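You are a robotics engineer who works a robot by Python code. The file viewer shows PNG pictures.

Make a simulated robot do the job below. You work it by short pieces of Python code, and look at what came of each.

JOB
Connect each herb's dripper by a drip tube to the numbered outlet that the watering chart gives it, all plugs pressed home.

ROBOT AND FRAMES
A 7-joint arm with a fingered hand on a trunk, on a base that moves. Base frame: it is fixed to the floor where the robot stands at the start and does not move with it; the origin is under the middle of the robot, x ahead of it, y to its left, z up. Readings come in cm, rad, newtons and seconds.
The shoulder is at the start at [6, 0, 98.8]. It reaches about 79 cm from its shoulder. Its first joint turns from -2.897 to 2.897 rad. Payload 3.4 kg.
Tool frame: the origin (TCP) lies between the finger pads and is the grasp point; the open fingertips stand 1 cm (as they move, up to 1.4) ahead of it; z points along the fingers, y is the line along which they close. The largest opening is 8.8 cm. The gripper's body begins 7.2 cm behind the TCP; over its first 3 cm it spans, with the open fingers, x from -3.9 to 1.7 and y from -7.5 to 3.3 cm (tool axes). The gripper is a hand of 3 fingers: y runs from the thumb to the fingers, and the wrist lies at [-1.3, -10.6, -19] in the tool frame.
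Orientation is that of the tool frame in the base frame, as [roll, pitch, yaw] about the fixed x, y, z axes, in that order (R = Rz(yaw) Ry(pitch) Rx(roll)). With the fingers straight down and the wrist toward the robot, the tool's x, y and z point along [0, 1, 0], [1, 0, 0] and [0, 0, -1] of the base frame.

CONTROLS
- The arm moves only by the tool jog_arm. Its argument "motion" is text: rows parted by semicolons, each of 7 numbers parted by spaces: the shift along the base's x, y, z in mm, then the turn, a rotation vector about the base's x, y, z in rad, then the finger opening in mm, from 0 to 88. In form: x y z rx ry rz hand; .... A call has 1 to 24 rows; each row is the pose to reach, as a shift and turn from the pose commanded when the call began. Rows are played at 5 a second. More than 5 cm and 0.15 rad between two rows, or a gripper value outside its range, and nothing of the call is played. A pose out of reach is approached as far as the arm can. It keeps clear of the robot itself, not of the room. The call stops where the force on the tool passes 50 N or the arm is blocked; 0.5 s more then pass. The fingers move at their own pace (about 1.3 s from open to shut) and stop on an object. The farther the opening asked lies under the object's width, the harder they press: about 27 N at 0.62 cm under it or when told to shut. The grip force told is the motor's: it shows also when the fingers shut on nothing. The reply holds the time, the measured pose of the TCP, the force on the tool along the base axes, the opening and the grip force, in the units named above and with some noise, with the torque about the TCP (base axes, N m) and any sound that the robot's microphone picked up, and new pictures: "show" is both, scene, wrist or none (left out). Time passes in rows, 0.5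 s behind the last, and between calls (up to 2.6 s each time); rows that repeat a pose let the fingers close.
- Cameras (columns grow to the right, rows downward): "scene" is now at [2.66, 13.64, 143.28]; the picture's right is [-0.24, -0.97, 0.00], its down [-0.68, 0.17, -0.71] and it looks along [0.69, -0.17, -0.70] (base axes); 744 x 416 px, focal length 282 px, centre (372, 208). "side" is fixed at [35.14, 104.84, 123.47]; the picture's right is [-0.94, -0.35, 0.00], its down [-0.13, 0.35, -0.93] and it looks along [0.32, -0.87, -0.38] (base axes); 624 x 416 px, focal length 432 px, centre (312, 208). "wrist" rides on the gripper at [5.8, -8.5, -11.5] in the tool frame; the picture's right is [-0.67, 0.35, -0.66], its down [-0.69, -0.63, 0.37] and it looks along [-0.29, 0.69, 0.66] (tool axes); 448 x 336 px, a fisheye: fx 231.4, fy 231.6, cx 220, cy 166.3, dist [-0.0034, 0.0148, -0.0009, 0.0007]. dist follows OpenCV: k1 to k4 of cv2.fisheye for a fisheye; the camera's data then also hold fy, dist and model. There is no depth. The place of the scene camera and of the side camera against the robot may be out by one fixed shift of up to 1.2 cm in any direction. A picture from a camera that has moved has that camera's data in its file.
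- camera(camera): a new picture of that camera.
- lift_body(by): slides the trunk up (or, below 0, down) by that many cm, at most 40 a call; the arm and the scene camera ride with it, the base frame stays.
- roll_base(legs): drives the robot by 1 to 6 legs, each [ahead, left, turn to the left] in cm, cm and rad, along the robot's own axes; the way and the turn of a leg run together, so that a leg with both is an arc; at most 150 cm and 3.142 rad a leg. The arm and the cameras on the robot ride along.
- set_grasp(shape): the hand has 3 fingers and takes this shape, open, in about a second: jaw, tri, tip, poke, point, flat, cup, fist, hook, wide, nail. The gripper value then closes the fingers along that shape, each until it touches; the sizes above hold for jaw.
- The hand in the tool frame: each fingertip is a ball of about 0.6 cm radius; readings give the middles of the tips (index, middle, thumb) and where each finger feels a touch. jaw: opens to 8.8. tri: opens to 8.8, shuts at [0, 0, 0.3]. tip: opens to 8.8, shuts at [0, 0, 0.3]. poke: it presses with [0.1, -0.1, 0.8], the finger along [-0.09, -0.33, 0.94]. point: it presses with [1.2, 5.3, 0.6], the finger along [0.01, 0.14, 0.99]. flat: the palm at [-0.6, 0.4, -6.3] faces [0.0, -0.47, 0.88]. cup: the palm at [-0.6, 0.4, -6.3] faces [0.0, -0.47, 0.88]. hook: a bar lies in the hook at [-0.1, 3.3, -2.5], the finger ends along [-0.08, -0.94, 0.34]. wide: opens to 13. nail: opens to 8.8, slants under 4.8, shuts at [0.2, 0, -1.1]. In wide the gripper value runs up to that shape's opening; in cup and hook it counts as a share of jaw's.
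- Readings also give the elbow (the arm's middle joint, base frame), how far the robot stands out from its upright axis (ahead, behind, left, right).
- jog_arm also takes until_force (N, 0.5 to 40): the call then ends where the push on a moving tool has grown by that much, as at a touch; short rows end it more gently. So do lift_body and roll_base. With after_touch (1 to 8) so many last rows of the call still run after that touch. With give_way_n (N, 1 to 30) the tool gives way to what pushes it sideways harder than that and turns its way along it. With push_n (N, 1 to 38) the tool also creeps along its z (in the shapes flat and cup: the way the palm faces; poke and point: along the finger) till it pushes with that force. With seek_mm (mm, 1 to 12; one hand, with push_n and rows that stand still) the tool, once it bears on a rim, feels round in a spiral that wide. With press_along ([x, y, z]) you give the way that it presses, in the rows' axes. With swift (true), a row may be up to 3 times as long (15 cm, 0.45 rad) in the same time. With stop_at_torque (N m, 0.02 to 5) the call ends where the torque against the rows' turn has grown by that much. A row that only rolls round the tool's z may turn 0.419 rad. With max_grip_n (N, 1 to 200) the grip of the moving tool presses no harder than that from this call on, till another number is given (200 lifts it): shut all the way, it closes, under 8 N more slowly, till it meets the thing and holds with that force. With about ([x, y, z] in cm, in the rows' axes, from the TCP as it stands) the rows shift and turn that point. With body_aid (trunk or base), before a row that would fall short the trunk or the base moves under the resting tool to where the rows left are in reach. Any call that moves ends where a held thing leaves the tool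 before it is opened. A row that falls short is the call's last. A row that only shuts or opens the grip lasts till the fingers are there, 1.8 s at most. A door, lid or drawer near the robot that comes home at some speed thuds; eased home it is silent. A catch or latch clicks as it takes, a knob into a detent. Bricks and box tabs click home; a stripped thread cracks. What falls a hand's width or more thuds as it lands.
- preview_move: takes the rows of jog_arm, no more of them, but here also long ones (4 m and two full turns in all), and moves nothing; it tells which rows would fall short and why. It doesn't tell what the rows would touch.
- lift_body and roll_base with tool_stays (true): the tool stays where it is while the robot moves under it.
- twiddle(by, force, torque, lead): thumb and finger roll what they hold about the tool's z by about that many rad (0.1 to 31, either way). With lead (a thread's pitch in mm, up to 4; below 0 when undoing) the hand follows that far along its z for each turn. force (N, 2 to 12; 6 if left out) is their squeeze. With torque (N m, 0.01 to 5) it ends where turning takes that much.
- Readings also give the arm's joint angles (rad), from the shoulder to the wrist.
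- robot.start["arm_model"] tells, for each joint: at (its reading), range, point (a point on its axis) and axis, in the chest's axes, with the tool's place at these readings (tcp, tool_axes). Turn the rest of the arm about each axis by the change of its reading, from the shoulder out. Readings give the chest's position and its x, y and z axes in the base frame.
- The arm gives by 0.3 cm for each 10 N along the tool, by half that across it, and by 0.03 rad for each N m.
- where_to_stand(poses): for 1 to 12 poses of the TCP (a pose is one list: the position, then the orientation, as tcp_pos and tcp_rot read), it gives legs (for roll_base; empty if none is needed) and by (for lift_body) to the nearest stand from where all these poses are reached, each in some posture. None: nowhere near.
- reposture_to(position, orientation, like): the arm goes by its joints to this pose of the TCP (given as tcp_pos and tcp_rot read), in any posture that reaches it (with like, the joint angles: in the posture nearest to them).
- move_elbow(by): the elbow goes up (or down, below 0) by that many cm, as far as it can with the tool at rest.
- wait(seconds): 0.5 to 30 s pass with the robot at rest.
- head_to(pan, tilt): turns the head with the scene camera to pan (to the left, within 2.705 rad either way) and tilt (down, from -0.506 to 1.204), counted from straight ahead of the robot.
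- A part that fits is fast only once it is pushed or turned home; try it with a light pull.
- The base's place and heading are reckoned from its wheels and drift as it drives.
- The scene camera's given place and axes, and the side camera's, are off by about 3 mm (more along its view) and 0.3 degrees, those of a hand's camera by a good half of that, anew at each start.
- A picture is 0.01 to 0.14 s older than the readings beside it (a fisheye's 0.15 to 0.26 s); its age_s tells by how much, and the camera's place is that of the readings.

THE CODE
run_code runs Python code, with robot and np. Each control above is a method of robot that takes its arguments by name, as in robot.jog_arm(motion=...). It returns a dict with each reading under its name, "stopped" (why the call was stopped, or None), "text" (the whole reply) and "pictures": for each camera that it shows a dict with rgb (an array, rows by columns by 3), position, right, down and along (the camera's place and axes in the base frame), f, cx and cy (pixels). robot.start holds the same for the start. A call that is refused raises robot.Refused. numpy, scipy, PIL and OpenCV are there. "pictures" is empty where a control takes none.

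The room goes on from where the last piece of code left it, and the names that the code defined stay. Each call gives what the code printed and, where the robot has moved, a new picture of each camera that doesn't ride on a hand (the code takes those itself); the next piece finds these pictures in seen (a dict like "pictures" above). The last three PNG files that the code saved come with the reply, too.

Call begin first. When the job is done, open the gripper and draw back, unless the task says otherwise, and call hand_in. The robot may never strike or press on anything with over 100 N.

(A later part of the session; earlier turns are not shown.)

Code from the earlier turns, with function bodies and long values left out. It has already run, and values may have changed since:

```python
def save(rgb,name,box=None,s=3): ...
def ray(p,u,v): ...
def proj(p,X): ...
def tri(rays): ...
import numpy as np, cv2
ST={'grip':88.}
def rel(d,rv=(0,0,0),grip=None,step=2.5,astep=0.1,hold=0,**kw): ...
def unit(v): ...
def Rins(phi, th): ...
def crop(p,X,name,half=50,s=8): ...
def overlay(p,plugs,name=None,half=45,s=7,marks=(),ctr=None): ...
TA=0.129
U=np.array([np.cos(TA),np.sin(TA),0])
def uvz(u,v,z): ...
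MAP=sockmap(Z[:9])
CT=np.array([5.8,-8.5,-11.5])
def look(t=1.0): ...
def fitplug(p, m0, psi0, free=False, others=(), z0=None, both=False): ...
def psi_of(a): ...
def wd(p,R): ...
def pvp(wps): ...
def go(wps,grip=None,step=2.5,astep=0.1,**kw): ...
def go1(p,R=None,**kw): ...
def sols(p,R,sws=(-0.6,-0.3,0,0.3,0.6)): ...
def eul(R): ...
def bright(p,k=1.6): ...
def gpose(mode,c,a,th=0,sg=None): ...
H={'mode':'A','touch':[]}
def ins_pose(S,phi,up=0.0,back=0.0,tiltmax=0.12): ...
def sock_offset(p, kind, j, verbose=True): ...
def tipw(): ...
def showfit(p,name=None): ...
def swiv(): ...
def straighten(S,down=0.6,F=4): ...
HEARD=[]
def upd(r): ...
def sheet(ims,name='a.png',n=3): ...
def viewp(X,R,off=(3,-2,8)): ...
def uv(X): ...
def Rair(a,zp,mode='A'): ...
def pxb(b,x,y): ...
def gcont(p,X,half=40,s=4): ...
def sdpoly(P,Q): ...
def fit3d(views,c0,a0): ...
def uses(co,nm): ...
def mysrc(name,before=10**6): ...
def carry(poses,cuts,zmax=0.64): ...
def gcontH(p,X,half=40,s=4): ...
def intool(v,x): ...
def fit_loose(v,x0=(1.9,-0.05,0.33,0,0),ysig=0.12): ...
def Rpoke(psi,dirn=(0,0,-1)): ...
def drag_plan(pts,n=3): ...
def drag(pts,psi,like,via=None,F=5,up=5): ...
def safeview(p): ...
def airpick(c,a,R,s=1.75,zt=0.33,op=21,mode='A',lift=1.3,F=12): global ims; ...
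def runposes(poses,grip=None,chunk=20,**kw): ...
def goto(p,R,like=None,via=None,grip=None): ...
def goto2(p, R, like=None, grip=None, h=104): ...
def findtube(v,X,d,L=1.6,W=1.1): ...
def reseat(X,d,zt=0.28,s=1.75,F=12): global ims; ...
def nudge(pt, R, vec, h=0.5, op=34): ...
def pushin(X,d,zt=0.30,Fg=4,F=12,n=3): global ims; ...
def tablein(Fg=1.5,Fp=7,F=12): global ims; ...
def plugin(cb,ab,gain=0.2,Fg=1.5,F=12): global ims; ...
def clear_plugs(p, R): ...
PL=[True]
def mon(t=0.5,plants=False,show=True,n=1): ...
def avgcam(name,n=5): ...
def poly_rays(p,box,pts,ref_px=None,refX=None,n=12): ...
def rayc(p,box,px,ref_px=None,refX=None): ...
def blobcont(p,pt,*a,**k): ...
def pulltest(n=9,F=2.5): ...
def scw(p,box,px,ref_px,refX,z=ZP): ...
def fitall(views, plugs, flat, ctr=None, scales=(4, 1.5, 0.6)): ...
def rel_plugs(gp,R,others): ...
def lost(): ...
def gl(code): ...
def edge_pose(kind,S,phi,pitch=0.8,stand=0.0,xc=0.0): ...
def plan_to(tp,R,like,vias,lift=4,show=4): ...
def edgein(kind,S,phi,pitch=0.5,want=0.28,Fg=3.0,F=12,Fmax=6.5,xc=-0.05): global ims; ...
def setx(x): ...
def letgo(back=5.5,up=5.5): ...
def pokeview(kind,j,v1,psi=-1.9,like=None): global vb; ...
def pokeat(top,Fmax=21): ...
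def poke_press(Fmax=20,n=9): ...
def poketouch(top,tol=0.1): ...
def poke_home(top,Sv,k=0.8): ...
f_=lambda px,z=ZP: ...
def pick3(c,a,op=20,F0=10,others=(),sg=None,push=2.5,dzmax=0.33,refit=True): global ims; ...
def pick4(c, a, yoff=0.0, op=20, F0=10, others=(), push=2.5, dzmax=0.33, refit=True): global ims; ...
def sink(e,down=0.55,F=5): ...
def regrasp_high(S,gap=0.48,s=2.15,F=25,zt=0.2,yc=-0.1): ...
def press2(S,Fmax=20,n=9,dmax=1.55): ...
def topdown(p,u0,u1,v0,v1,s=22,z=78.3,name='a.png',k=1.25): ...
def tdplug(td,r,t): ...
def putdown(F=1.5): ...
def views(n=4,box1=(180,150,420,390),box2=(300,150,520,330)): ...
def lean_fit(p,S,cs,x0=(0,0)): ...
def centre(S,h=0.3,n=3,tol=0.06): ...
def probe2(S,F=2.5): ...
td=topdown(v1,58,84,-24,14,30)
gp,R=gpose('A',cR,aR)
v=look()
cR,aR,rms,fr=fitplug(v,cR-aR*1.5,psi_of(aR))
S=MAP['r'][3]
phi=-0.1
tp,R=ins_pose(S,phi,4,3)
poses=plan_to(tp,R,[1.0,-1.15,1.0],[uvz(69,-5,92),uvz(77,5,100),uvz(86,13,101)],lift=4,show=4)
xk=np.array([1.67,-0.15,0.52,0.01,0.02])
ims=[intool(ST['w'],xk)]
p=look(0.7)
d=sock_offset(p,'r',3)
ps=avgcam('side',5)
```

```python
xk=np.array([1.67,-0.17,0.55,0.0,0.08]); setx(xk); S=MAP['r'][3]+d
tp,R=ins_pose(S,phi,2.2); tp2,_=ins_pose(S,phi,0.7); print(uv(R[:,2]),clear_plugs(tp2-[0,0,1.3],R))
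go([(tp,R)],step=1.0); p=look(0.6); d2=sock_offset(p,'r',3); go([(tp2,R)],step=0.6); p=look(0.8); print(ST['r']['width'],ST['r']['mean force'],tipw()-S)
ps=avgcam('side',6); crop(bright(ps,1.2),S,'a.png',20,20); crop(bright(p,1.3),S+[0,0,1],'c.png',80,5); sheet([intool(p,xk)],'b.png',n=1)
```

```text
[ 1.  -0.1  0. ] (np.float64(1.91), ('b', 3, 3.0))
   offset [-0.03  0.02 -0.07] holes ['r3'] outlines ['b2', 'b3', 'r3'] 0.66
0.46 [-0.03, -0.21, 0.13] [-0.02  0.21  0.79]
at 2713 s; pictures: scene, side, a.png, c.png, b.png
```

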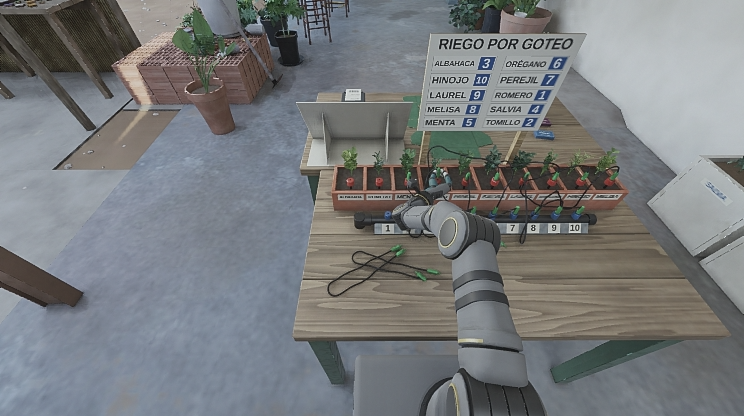

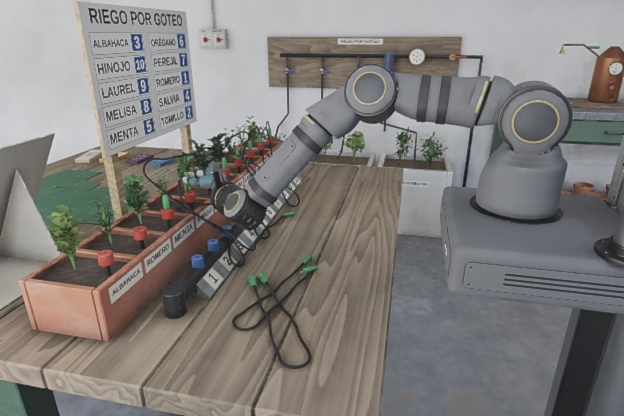

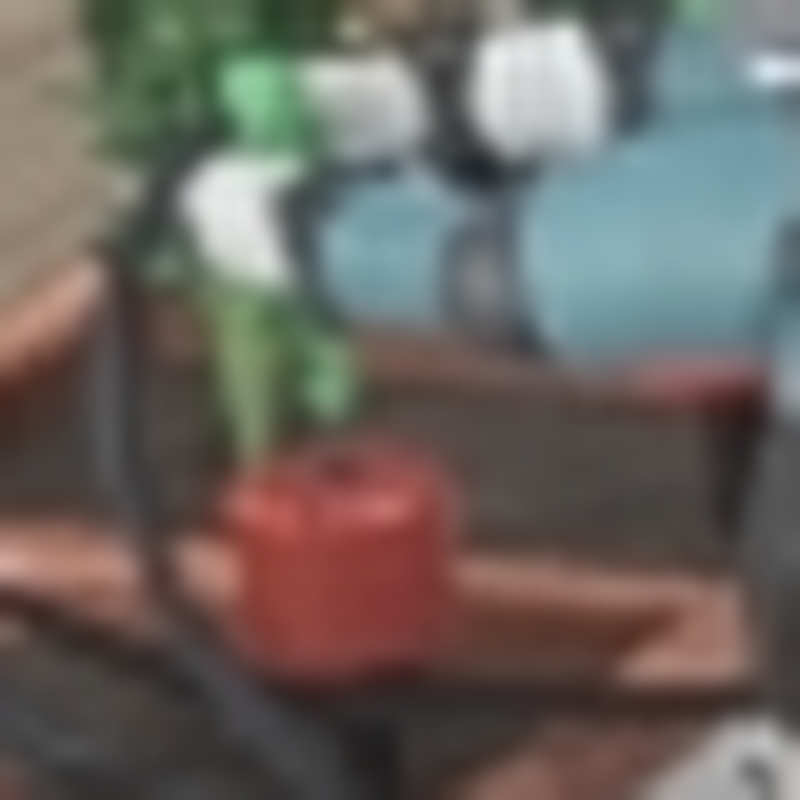

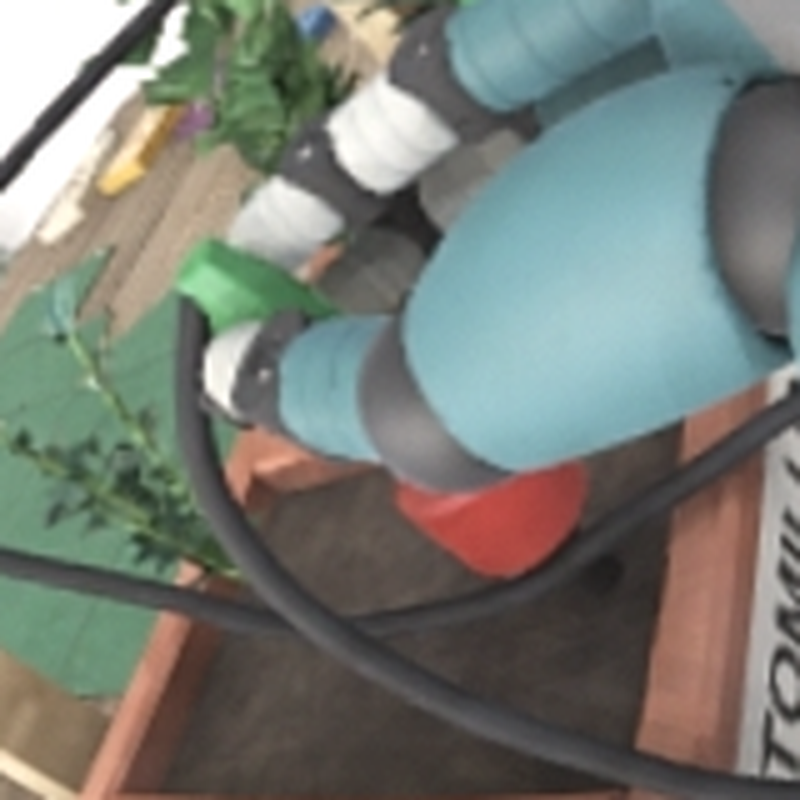

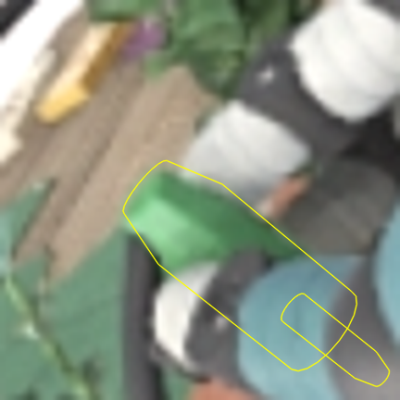

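```python
ims=[]; p=mon(0.6,n=2); print(H['x']); 
if not (abs(H['x'][0]-1.67)<0.15 and abs(H['x'][2]-0.55)<0.1 and abs(H['x'][4]-0.1)<0.1): setx(xk)
xk=H['x'][:5].copy(); print(tipw()-S, ST['R']@H['a'])
S1=S+U*0.02; centre(S1,h=0.35); H['snap']=False; d_,p=probe2(S1); ps=avgcam('side',5); crop(bright(ps,1.2),S,'a.png',20,20); sheet(ims[-1:]+[intool(p,xk)],'b.png',n=2)
```

```text
t 2715 w 0.46 g 9.7 x [ 1.73 -0.2   0.57 -0.04  0.19  0.04] tip [-2.76 -0.1   0.04] (0.4, 74, np.float64(-0.18), np.float64(-0.06)) 
[ 1.73 -0.2   0.57 -0.04  0.19  0.04]
[-0.31  0.14  0.78] [-0.2  -0.04 -0.98]
centred [-0.16  0.1  -0.18]
probe2 tip-S [-0.15  0.16 -0.37] F [0.39, -0.56, 1.33] w 0.46 stopped
at 2723 s; pictures: scene, side, a.png, b.png
```

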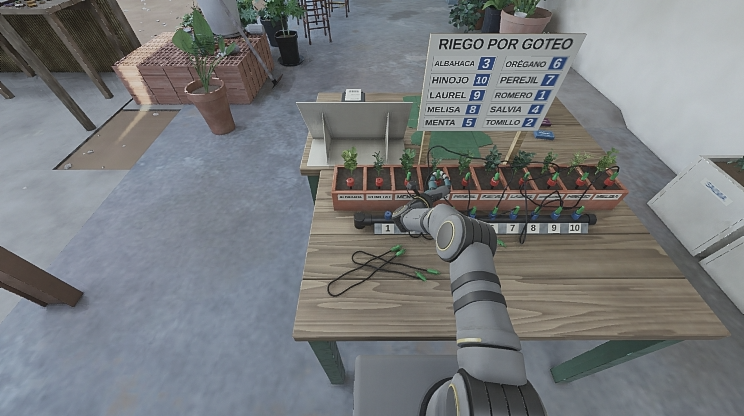

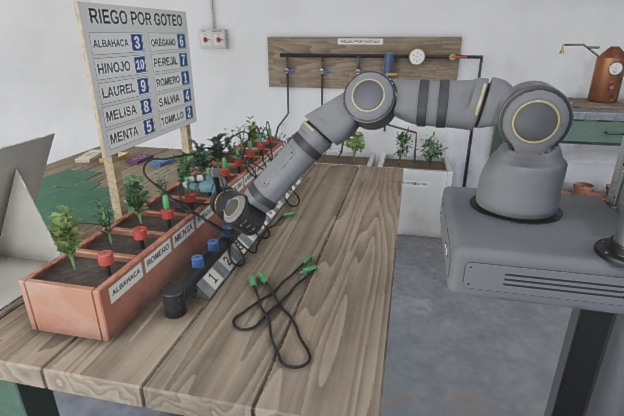

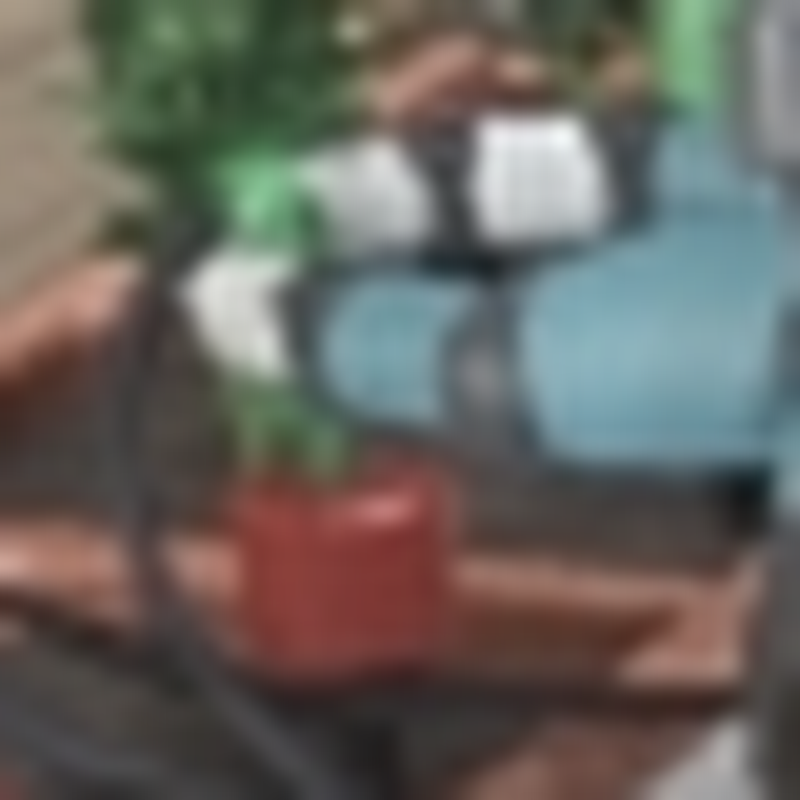

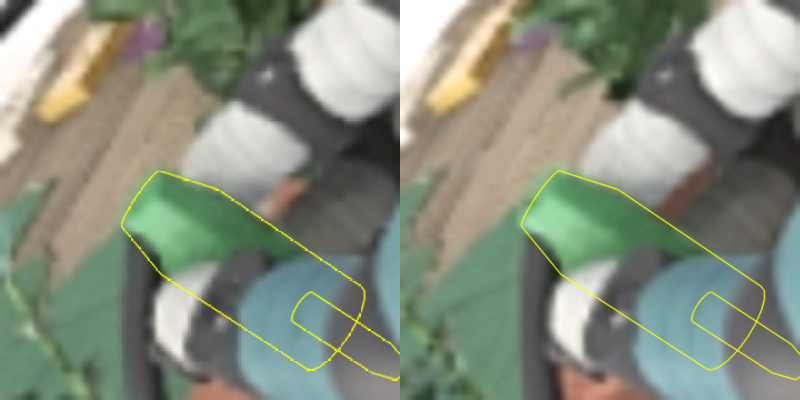

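```python
p=sink(-U[:2]*0.2,down=0.42,F=4.5); print(tipw()-S); ps=avgcam('side',5); crop(bright(ps,1.2),S,'a.png',20,20); sheet([intool(p,xk[:5])],'b.png',n=1)
```

```text
sink False [1.11, 0.33, 3.87] [0.01, -0.02, 0.0] 0.46 depth 0.50
[-0.32 -0.06 -0.5 ]
at 2728 s; pictures: scene, side, a.png, b.png
```

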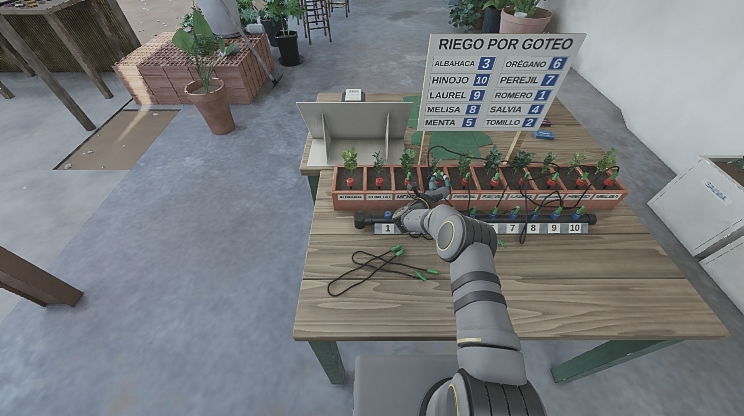

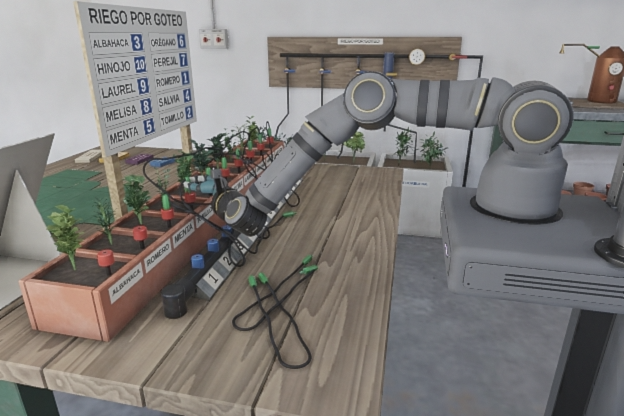

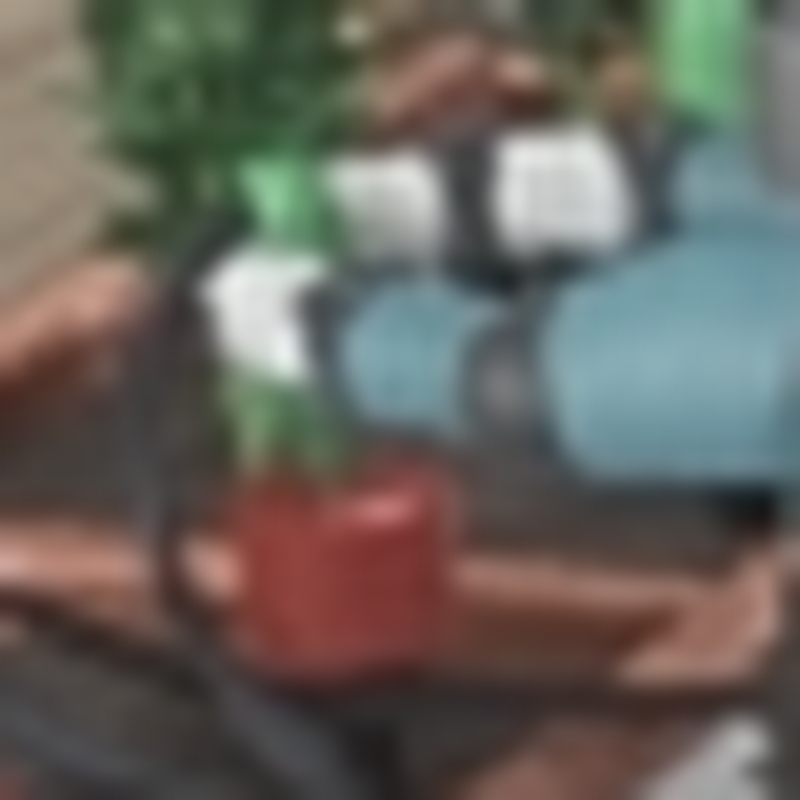

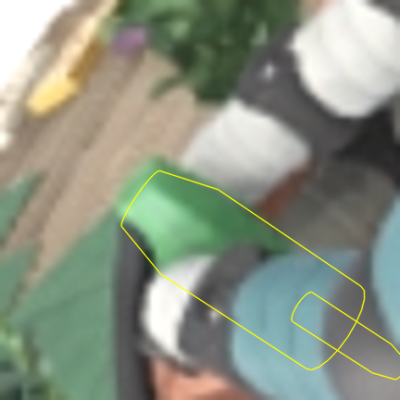

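```python
im=regrasp_high(S+U*0.05,gap=0.52); sheet([im],'b.png',n=1); ps=avgcam('side',5); crop(bright(ps,1.2),S,'a.png',20,20)
```

```text
at [-0.04  0.01  0.01] None
at 2734 s; pictures: scene, side, b.png, a.png
```

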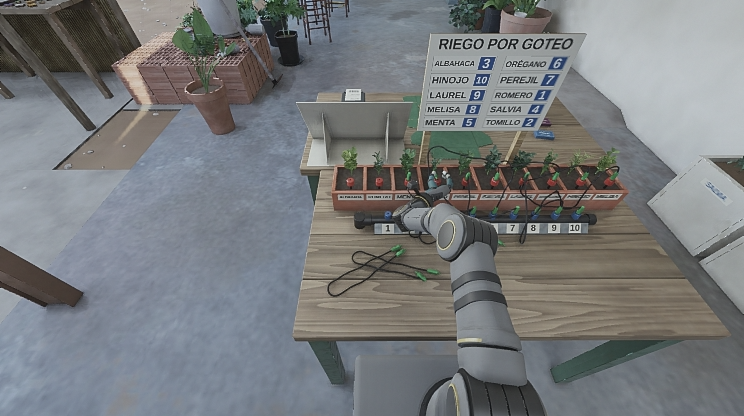

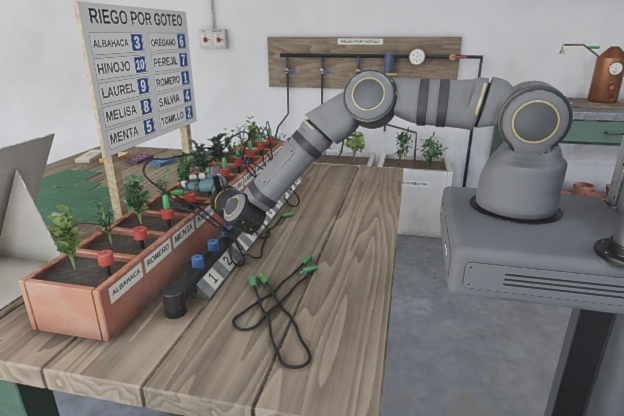

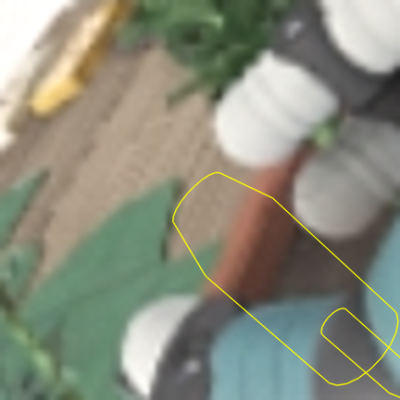

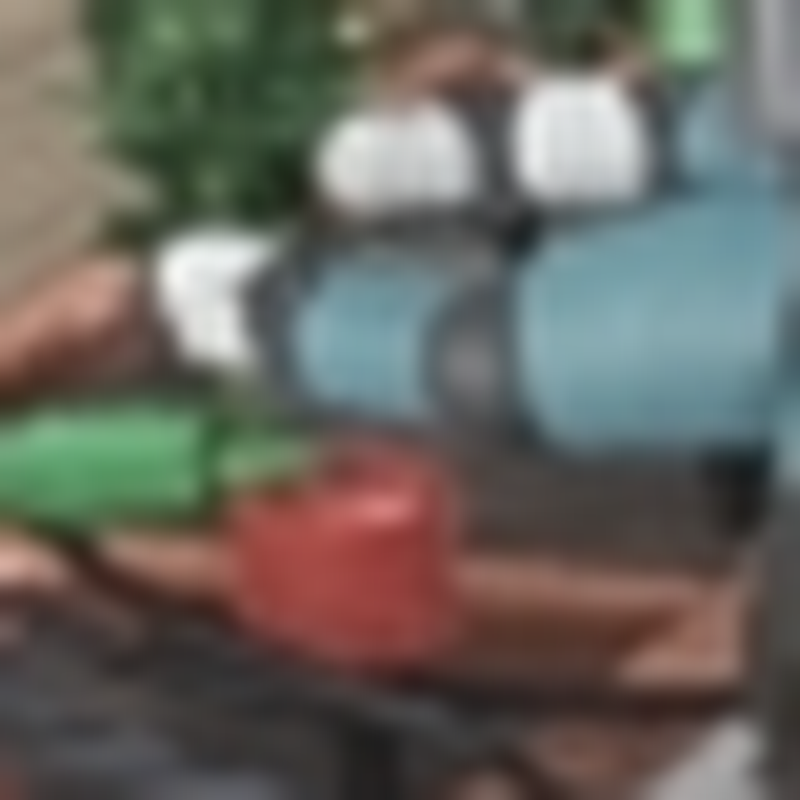

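```python
p0=look(0.5); h=unit(ST['R'][:,2]*[1,1,0]); rel([0,0,2.5]-h*1.0,step=0.8); rel([0,0,4]-h*3,step=1.2); p1=look(0.8)
ps=avgcam('side',6); bs=crop(bright(ps,1.2),S,'a.png',40,11); crop(bright(p1,1.3),S,'b.png',80,6); pc=avgcam('scene',4); crop(bright(pc,1.3),S,'c.png',50,9); print(HEARD[-1])
```

```text
(2462.9, 'snap')
at 2738 s; pictures: scene, side, a.png, b.png, c.png
```

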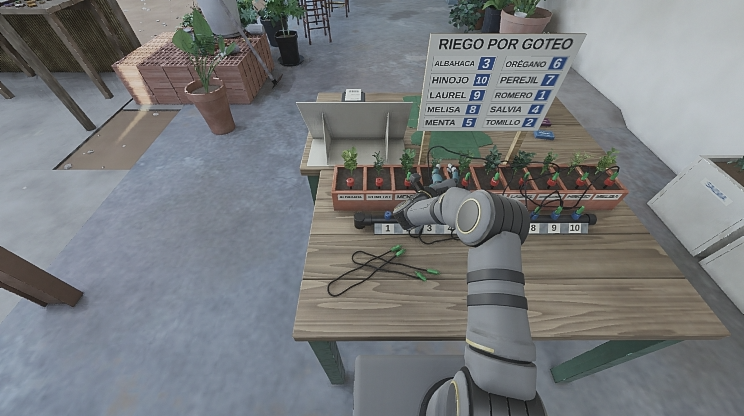

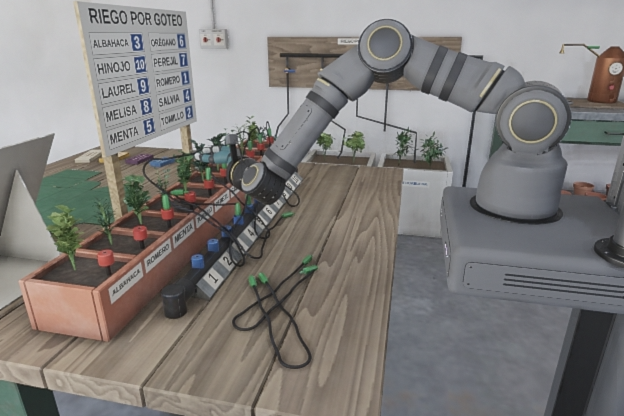

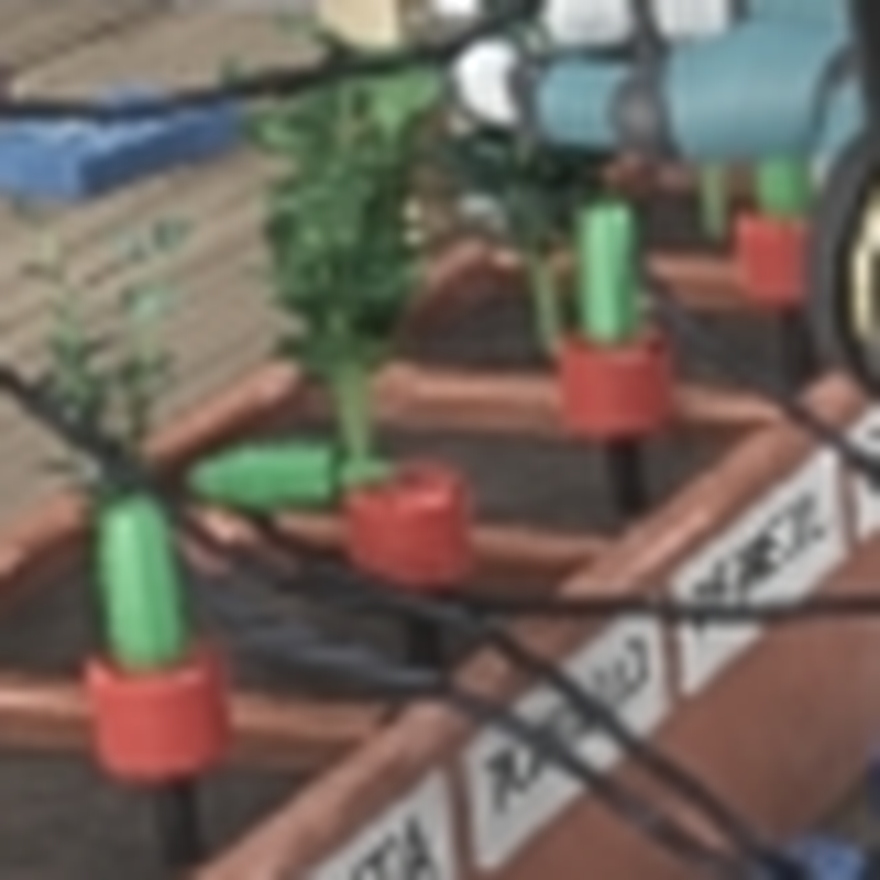

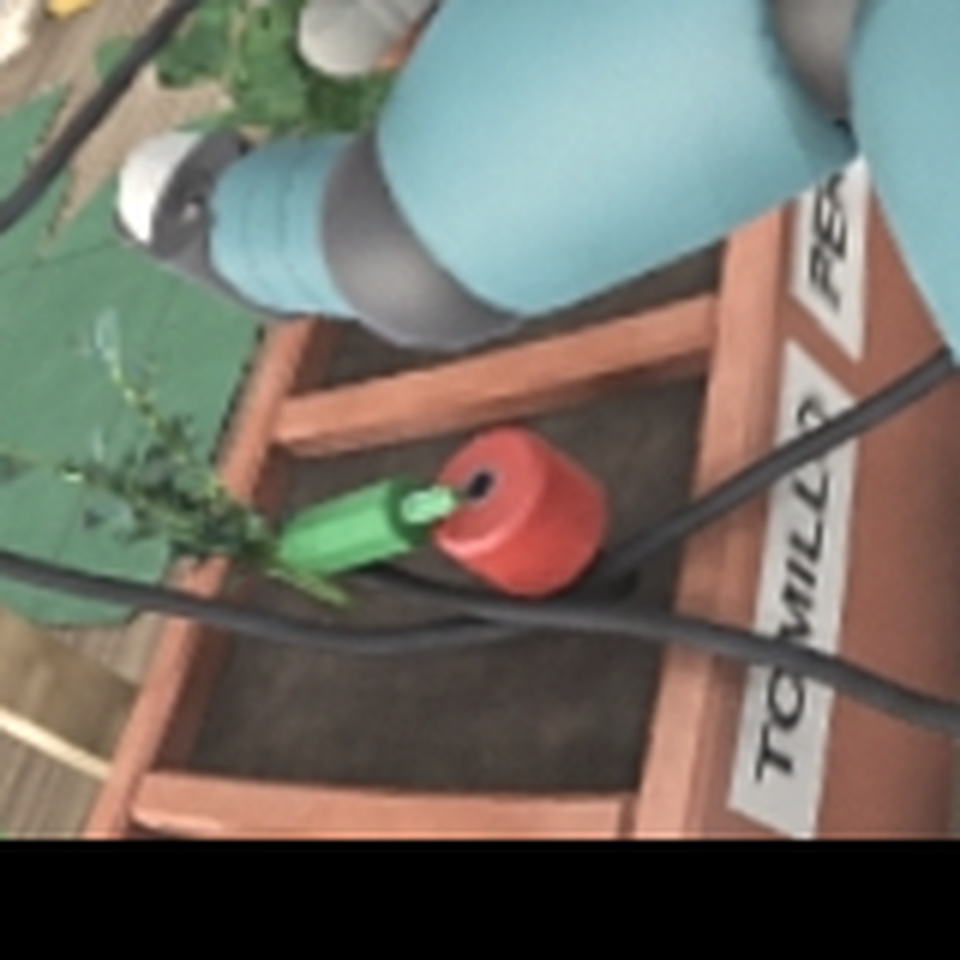

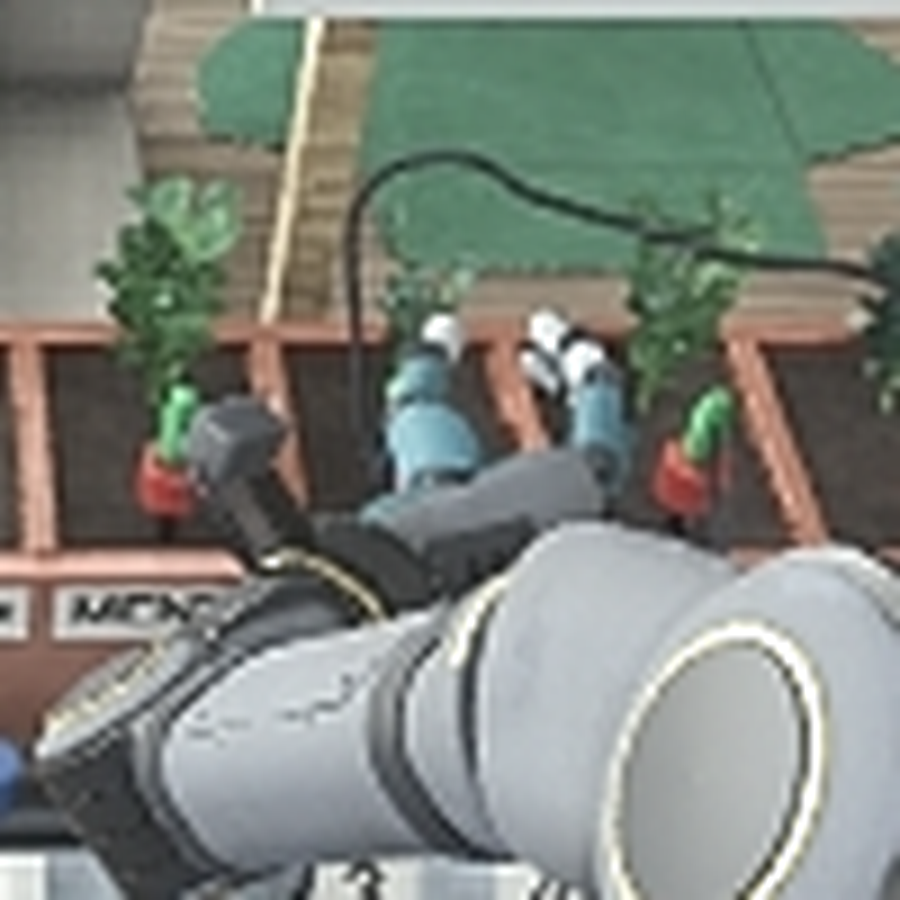

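```python
bw=crop(bright(p1,1.3),S,'b.png',80,6); off=(proj(ps,S)-bs[:2]+0.5)*11-np.array([408,483]); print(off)
Xr,e1=tri([ray(p1,*pxb(bw,278,548)),ray(ps,*pxb(bs,190+off[0],482+off[1]))]); Xt,e2=tri([ray(p1,*pxb(bw,462,497)),ray(ps,*pxb(bs,392+off[0],468+off[1]))])
print(uv(Xr),e1,uv(Xt),e2,np.linalg.norm(Xr-Xt),uv(S))
print(mysrc('fit3d')); print(mysrc('airpick')); print(mysrc('Rair')); print(mysrc('Rins'))
```

```text
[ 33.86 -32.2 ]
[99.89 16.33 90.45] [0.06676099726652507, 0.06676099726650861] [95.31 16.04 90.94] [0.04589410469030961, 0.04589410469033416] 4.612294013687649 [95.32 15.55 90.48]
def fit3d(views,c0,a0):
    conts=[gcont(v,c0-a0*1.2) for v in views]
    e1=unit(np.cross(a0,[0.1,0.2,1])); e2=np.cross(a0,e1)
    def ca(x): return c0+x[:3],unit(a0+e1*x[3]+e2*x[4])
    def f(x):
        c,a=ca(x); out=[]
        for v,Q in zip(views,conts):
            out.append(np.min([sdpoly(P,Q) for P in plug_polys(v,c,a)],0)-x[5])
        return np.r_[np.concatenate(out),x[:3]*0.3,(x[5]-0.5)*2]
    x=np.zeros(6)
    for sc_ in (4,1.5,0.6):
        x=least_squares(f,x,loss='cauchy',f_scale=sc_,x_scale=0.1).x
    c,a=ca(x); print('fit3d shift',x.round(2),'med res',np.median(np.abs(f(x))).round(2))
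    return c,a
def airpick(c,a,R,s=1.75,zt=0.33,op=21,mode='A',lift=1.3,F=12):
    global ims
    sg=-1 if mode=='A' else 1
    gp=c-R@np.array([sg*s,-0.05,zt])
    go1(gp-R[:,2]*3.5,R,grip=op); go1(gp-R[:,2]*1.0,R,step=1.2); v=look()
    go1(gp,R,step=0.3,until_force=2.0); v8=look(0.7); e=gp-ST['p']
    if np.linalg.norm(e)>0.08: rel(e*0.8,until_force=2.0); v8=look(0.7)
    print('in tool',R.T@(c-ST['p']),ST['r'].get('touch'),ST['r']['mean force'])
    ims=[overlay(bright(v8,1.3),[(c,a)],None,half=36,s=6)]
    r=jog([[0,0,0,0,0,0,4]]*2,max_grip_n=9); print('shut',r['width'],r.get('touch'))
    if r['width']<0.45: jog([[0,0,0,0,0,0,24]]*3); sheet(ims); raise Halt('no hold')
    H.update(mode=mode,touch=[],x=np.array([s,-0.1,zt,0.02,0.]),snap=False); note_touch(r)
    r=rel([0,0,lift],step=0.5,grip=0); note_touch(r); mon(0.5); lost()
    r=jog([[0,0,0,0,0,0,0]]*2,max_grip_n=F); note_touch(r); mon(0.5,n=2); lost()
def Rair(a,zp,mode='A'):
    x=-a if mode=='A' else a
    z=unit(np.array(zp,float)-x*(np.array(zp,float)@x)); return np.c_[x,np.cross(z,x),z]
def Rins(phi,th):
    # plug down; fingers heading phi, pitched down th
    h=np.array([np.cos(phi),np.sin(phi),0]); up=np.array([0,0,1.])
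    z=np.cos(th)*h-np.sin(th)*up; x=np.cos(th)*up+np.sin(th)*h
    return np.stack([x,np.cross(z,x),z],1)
at 2738 s; pictures: b.png
```

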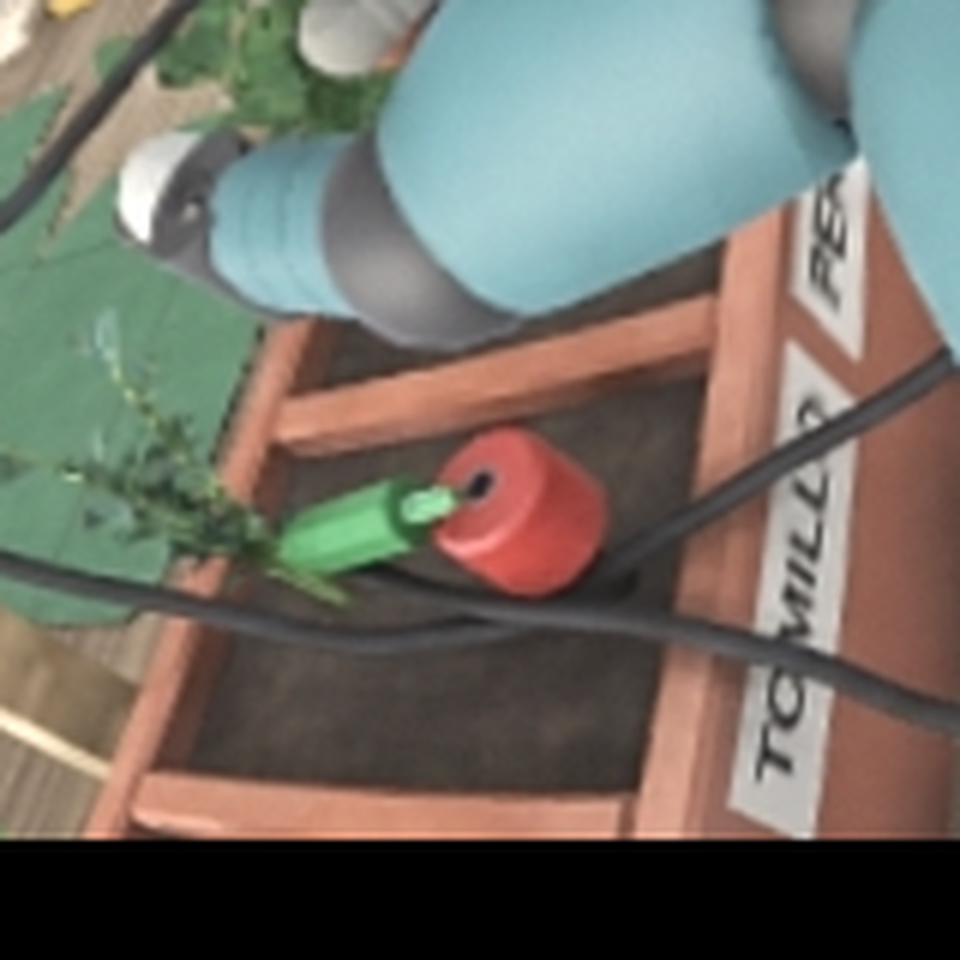

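```python
Rv=Rins(TA+0.45,0.7); pv=viewp(uvz(97.5,16,90.7),Rv,(-0.5,-6,7)); print(uv(pv),wd(pv,Rv),uv(pv+Rv@CT))
rel([0,0,3]); print(pvp([(pv+[0,0,3],Rv),(pv,Rv)])); print(clear_plugs(pv,Rv))
```

```text
[95.58  8.41 95.59] 49.59466564805107 [ 87.33  13.86 107.44]
every row is in reach
(np.float64(1.88), ('r', 4, 3.0))
at 2739 s; pictures: scene, side
```

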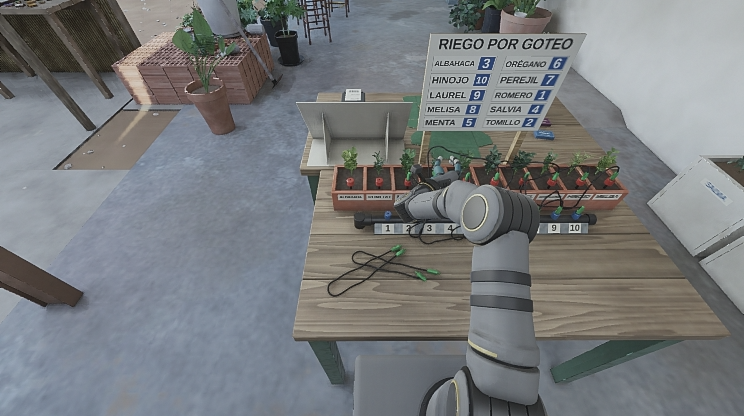

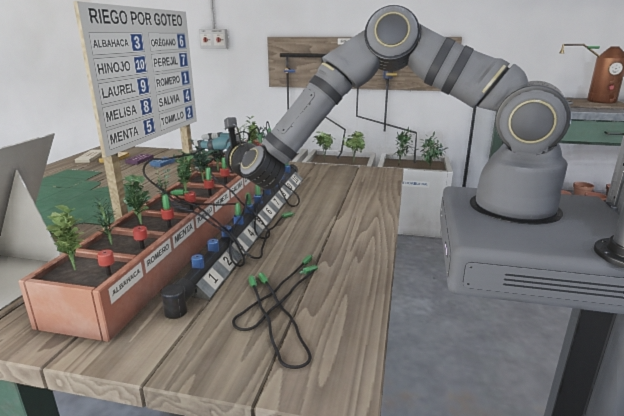

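```python
go([(pv+[0,0,3]-U*1,Rv)],step=1.5,astep=0.07); p2=look(0.8); print(ST['q']); b2_=crop(bright(p2,1.3),S+U*2,'b.png',55,8); save(bright(p2,1.3)['rgb'],'a.png',None,2.2)
```

```text
[ 0.34  0.85  0.15  1.39  0.8  -0.18  0.25]
at 2743 s; pictures: scene, side, b.png, a.png
```

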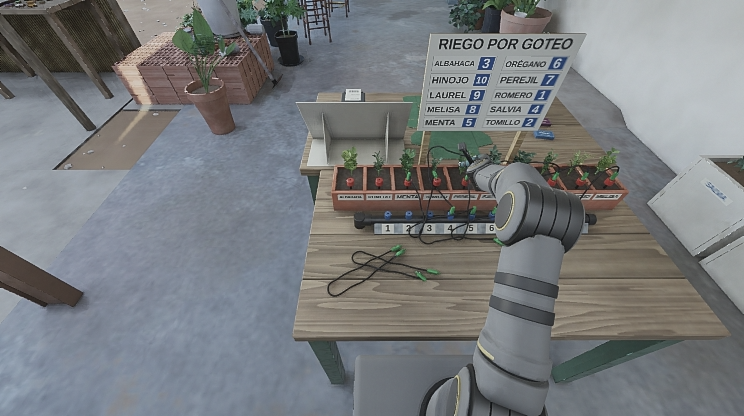

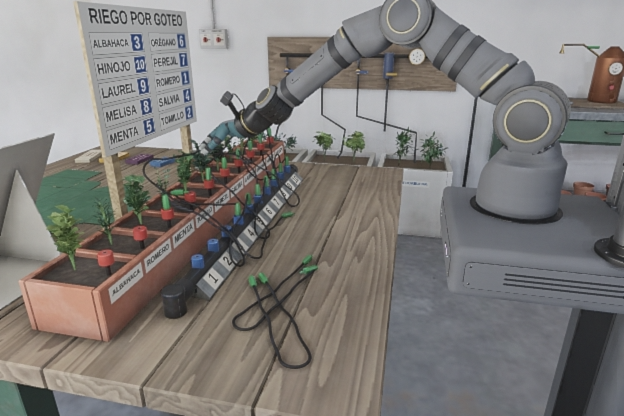

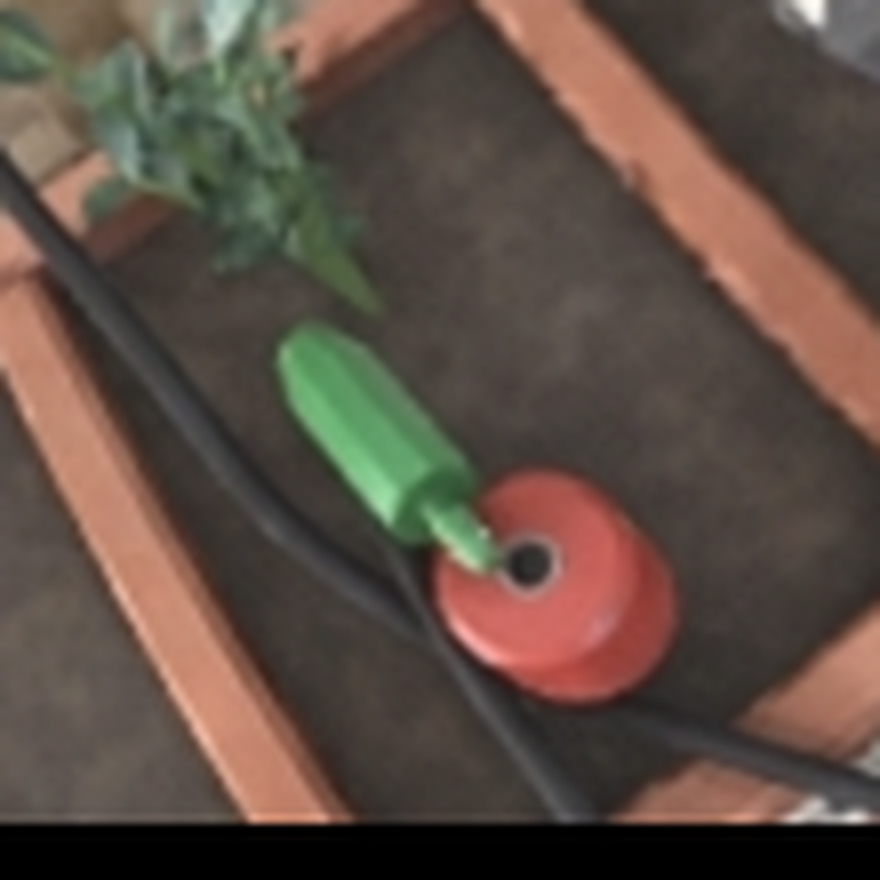

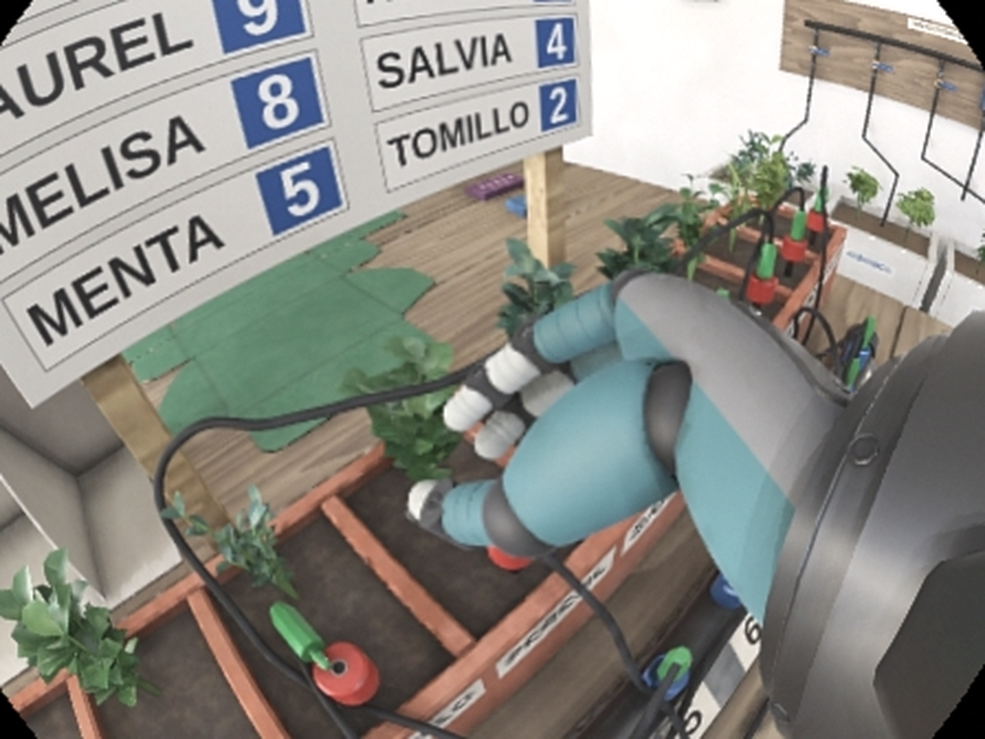

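```python
Xr,e1=tri([ray(p1,*pxb(bw,280,548)),ray(p2,*pxb(b2_,303,345))]); Xt,e2=tri([ray(p1,*pxb(bw,462,497)),ray(p2,*pxb(b2_,495,568))])
print(uv(Xr),e1,uv(Xt),e2,np.linalg.norm(Xr-Xt)); a0=unit(Xt-Xr); c0=Xt-a0*1.08
(c,a),=fitall([p1,p2],[(c0,a0)],[False]); print(uv(c),uv(a))
sheet([overlay(bright(p1,1.3),[(c,a)],half=45,s=5),overlay(bright(p2,1.3),[(c,a)],half=45,s=5)],n=2)
g=c-a*1.6; ph=psi_of(-a)
for th in (0.6,0.8,1.0,1.2,1.4):
    R=Rins(ph,th); tp=g-R@np.array([-0.1,-0.08,0.25]); print(th,round(wd(tp,R),1),R.T@a,[s[0] for s in sols(tp,R,(0,))],clear_plugs(tp,R),uv(tp+R@CT))
```

```text
[99.62 16.36 90.58] [0.12038154975444496, 0.12038154975444595] [95.48 15.9  90.71] [0.0016176217836925983, 0.00161762178367892] 4.167589329006
fitall [(array([96.62, 16.03, 90.72]), array([-0.99, -0.12,  0.1 ]))] 0.24
[96.62 16.03 90.72] [-0.99 -0.12  0.1 ]
0.6 52.7 [-0.48  0.   -0.88] [array([-0.05,  1.19,  0.  ,  1.07,  1.39, -0.6 ,  0.17])] (np.float64(3.29), ('r', 2, 0)) [ 90.89  23.83 102.06]
0.8 54.4 [-0.64 -0.   -0.77] [array([-0.05,  1.22,  0.  ,  0.9 , -1.27,  0.63,  2.72]), array([-0.05,  1.22,  0.  ,  0.9 ,  1.87, -0.63, -0.42])] (np.float64(3.34), ('r', 2, 0)) [ 93.29  24.11 103.1 ]
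1.0 56.9 [-0.78 -0.   -0.63] [array([-0.06,  1.38,  0.  ,  0.52, -0.87,  0.85,  2.17]), array([-0.06,  1.38,  0.  ,  0.52,  2.27, -0.85, -0.97])] (np.float64(3.42), ('r', 2, 0)) [ 95.84  24.42 103.63]
1.2 60.1 [-0.89  0.   -0.46] [] (np.float64(3.52), ('r', 2, 0)) [ 98.45  24.72 103.65]
1.4 63.7 [-0.96 -0.   -0.27] [] (np.float64(3.66), ('r', 2, 0)) [101.01  25.03 103.14]
at 2743 s; pictures: a.png
```

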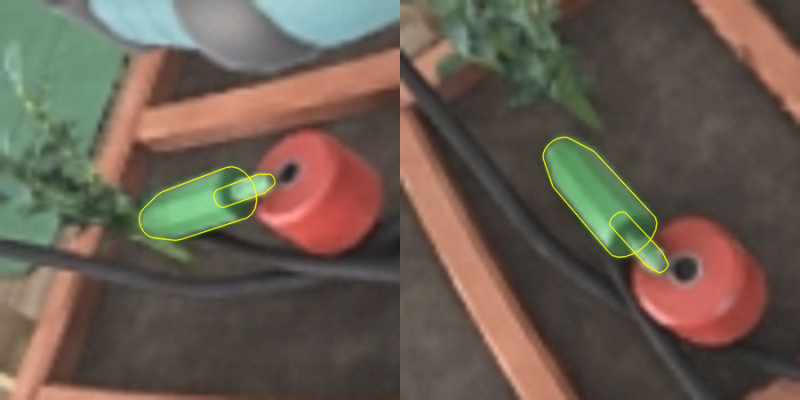

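```python
R=Rins(ph,0.7); g=c-a*1.7; tp=g-R@np.array([-0.1,-0.08,0.25]); print(wd(tp,R))
wps=[(tp-R[:,2]*4+[0,0,4],R),(tp-R[:,2]*2.5+[0,0,0.6],R)]; print(pvp(wps)); go(wps,grip=18,step=1.3,astep=0.06); v=look(0.8); print(ST['q'])
(c2,a2),=fitall([p2,v],[(c,a)],[False]); ims=[overlay(bright(v,1.3),[(c2,a2)],half=50,s=5)]
go1(tp,R,step=0.4,until_force=2.5,grip=18); v=look(0.7); e=tp-ST['p']; print(e,ST['r']['mean force'],ST['r'].get('touch'))
if np.linalg.norm(e)>0.1 and not ST['r'].get('touch'): rel(e*0.8,until_force=2.5); v=look(0.7)
print('in tool',v['tR'].T@(g-v['tp'])); ims.append(overlay(bright(v,1.3),[(c,a)],half=40,s=6)); sheet(ims,n=2); crop(bright(avgcam('side',5),1.2),g,'c.png',25,16)
```

```text
53.53686335449128
every row is in reach
[-0.04  1.06  0.01  1.19  1.55 -0.59 -0.03]
fitall [(array([96.96, 16.08, 90.32]), array([-0.97, -0.11, -0.23]))] 0.48
[ 0.07 -0.05  0.16] [-0.34, 0.43, -0.2] None
in tool [-0.17 -0.18  0.15]
at 2751 s; pictures: scene, side, a.png, c.png
```

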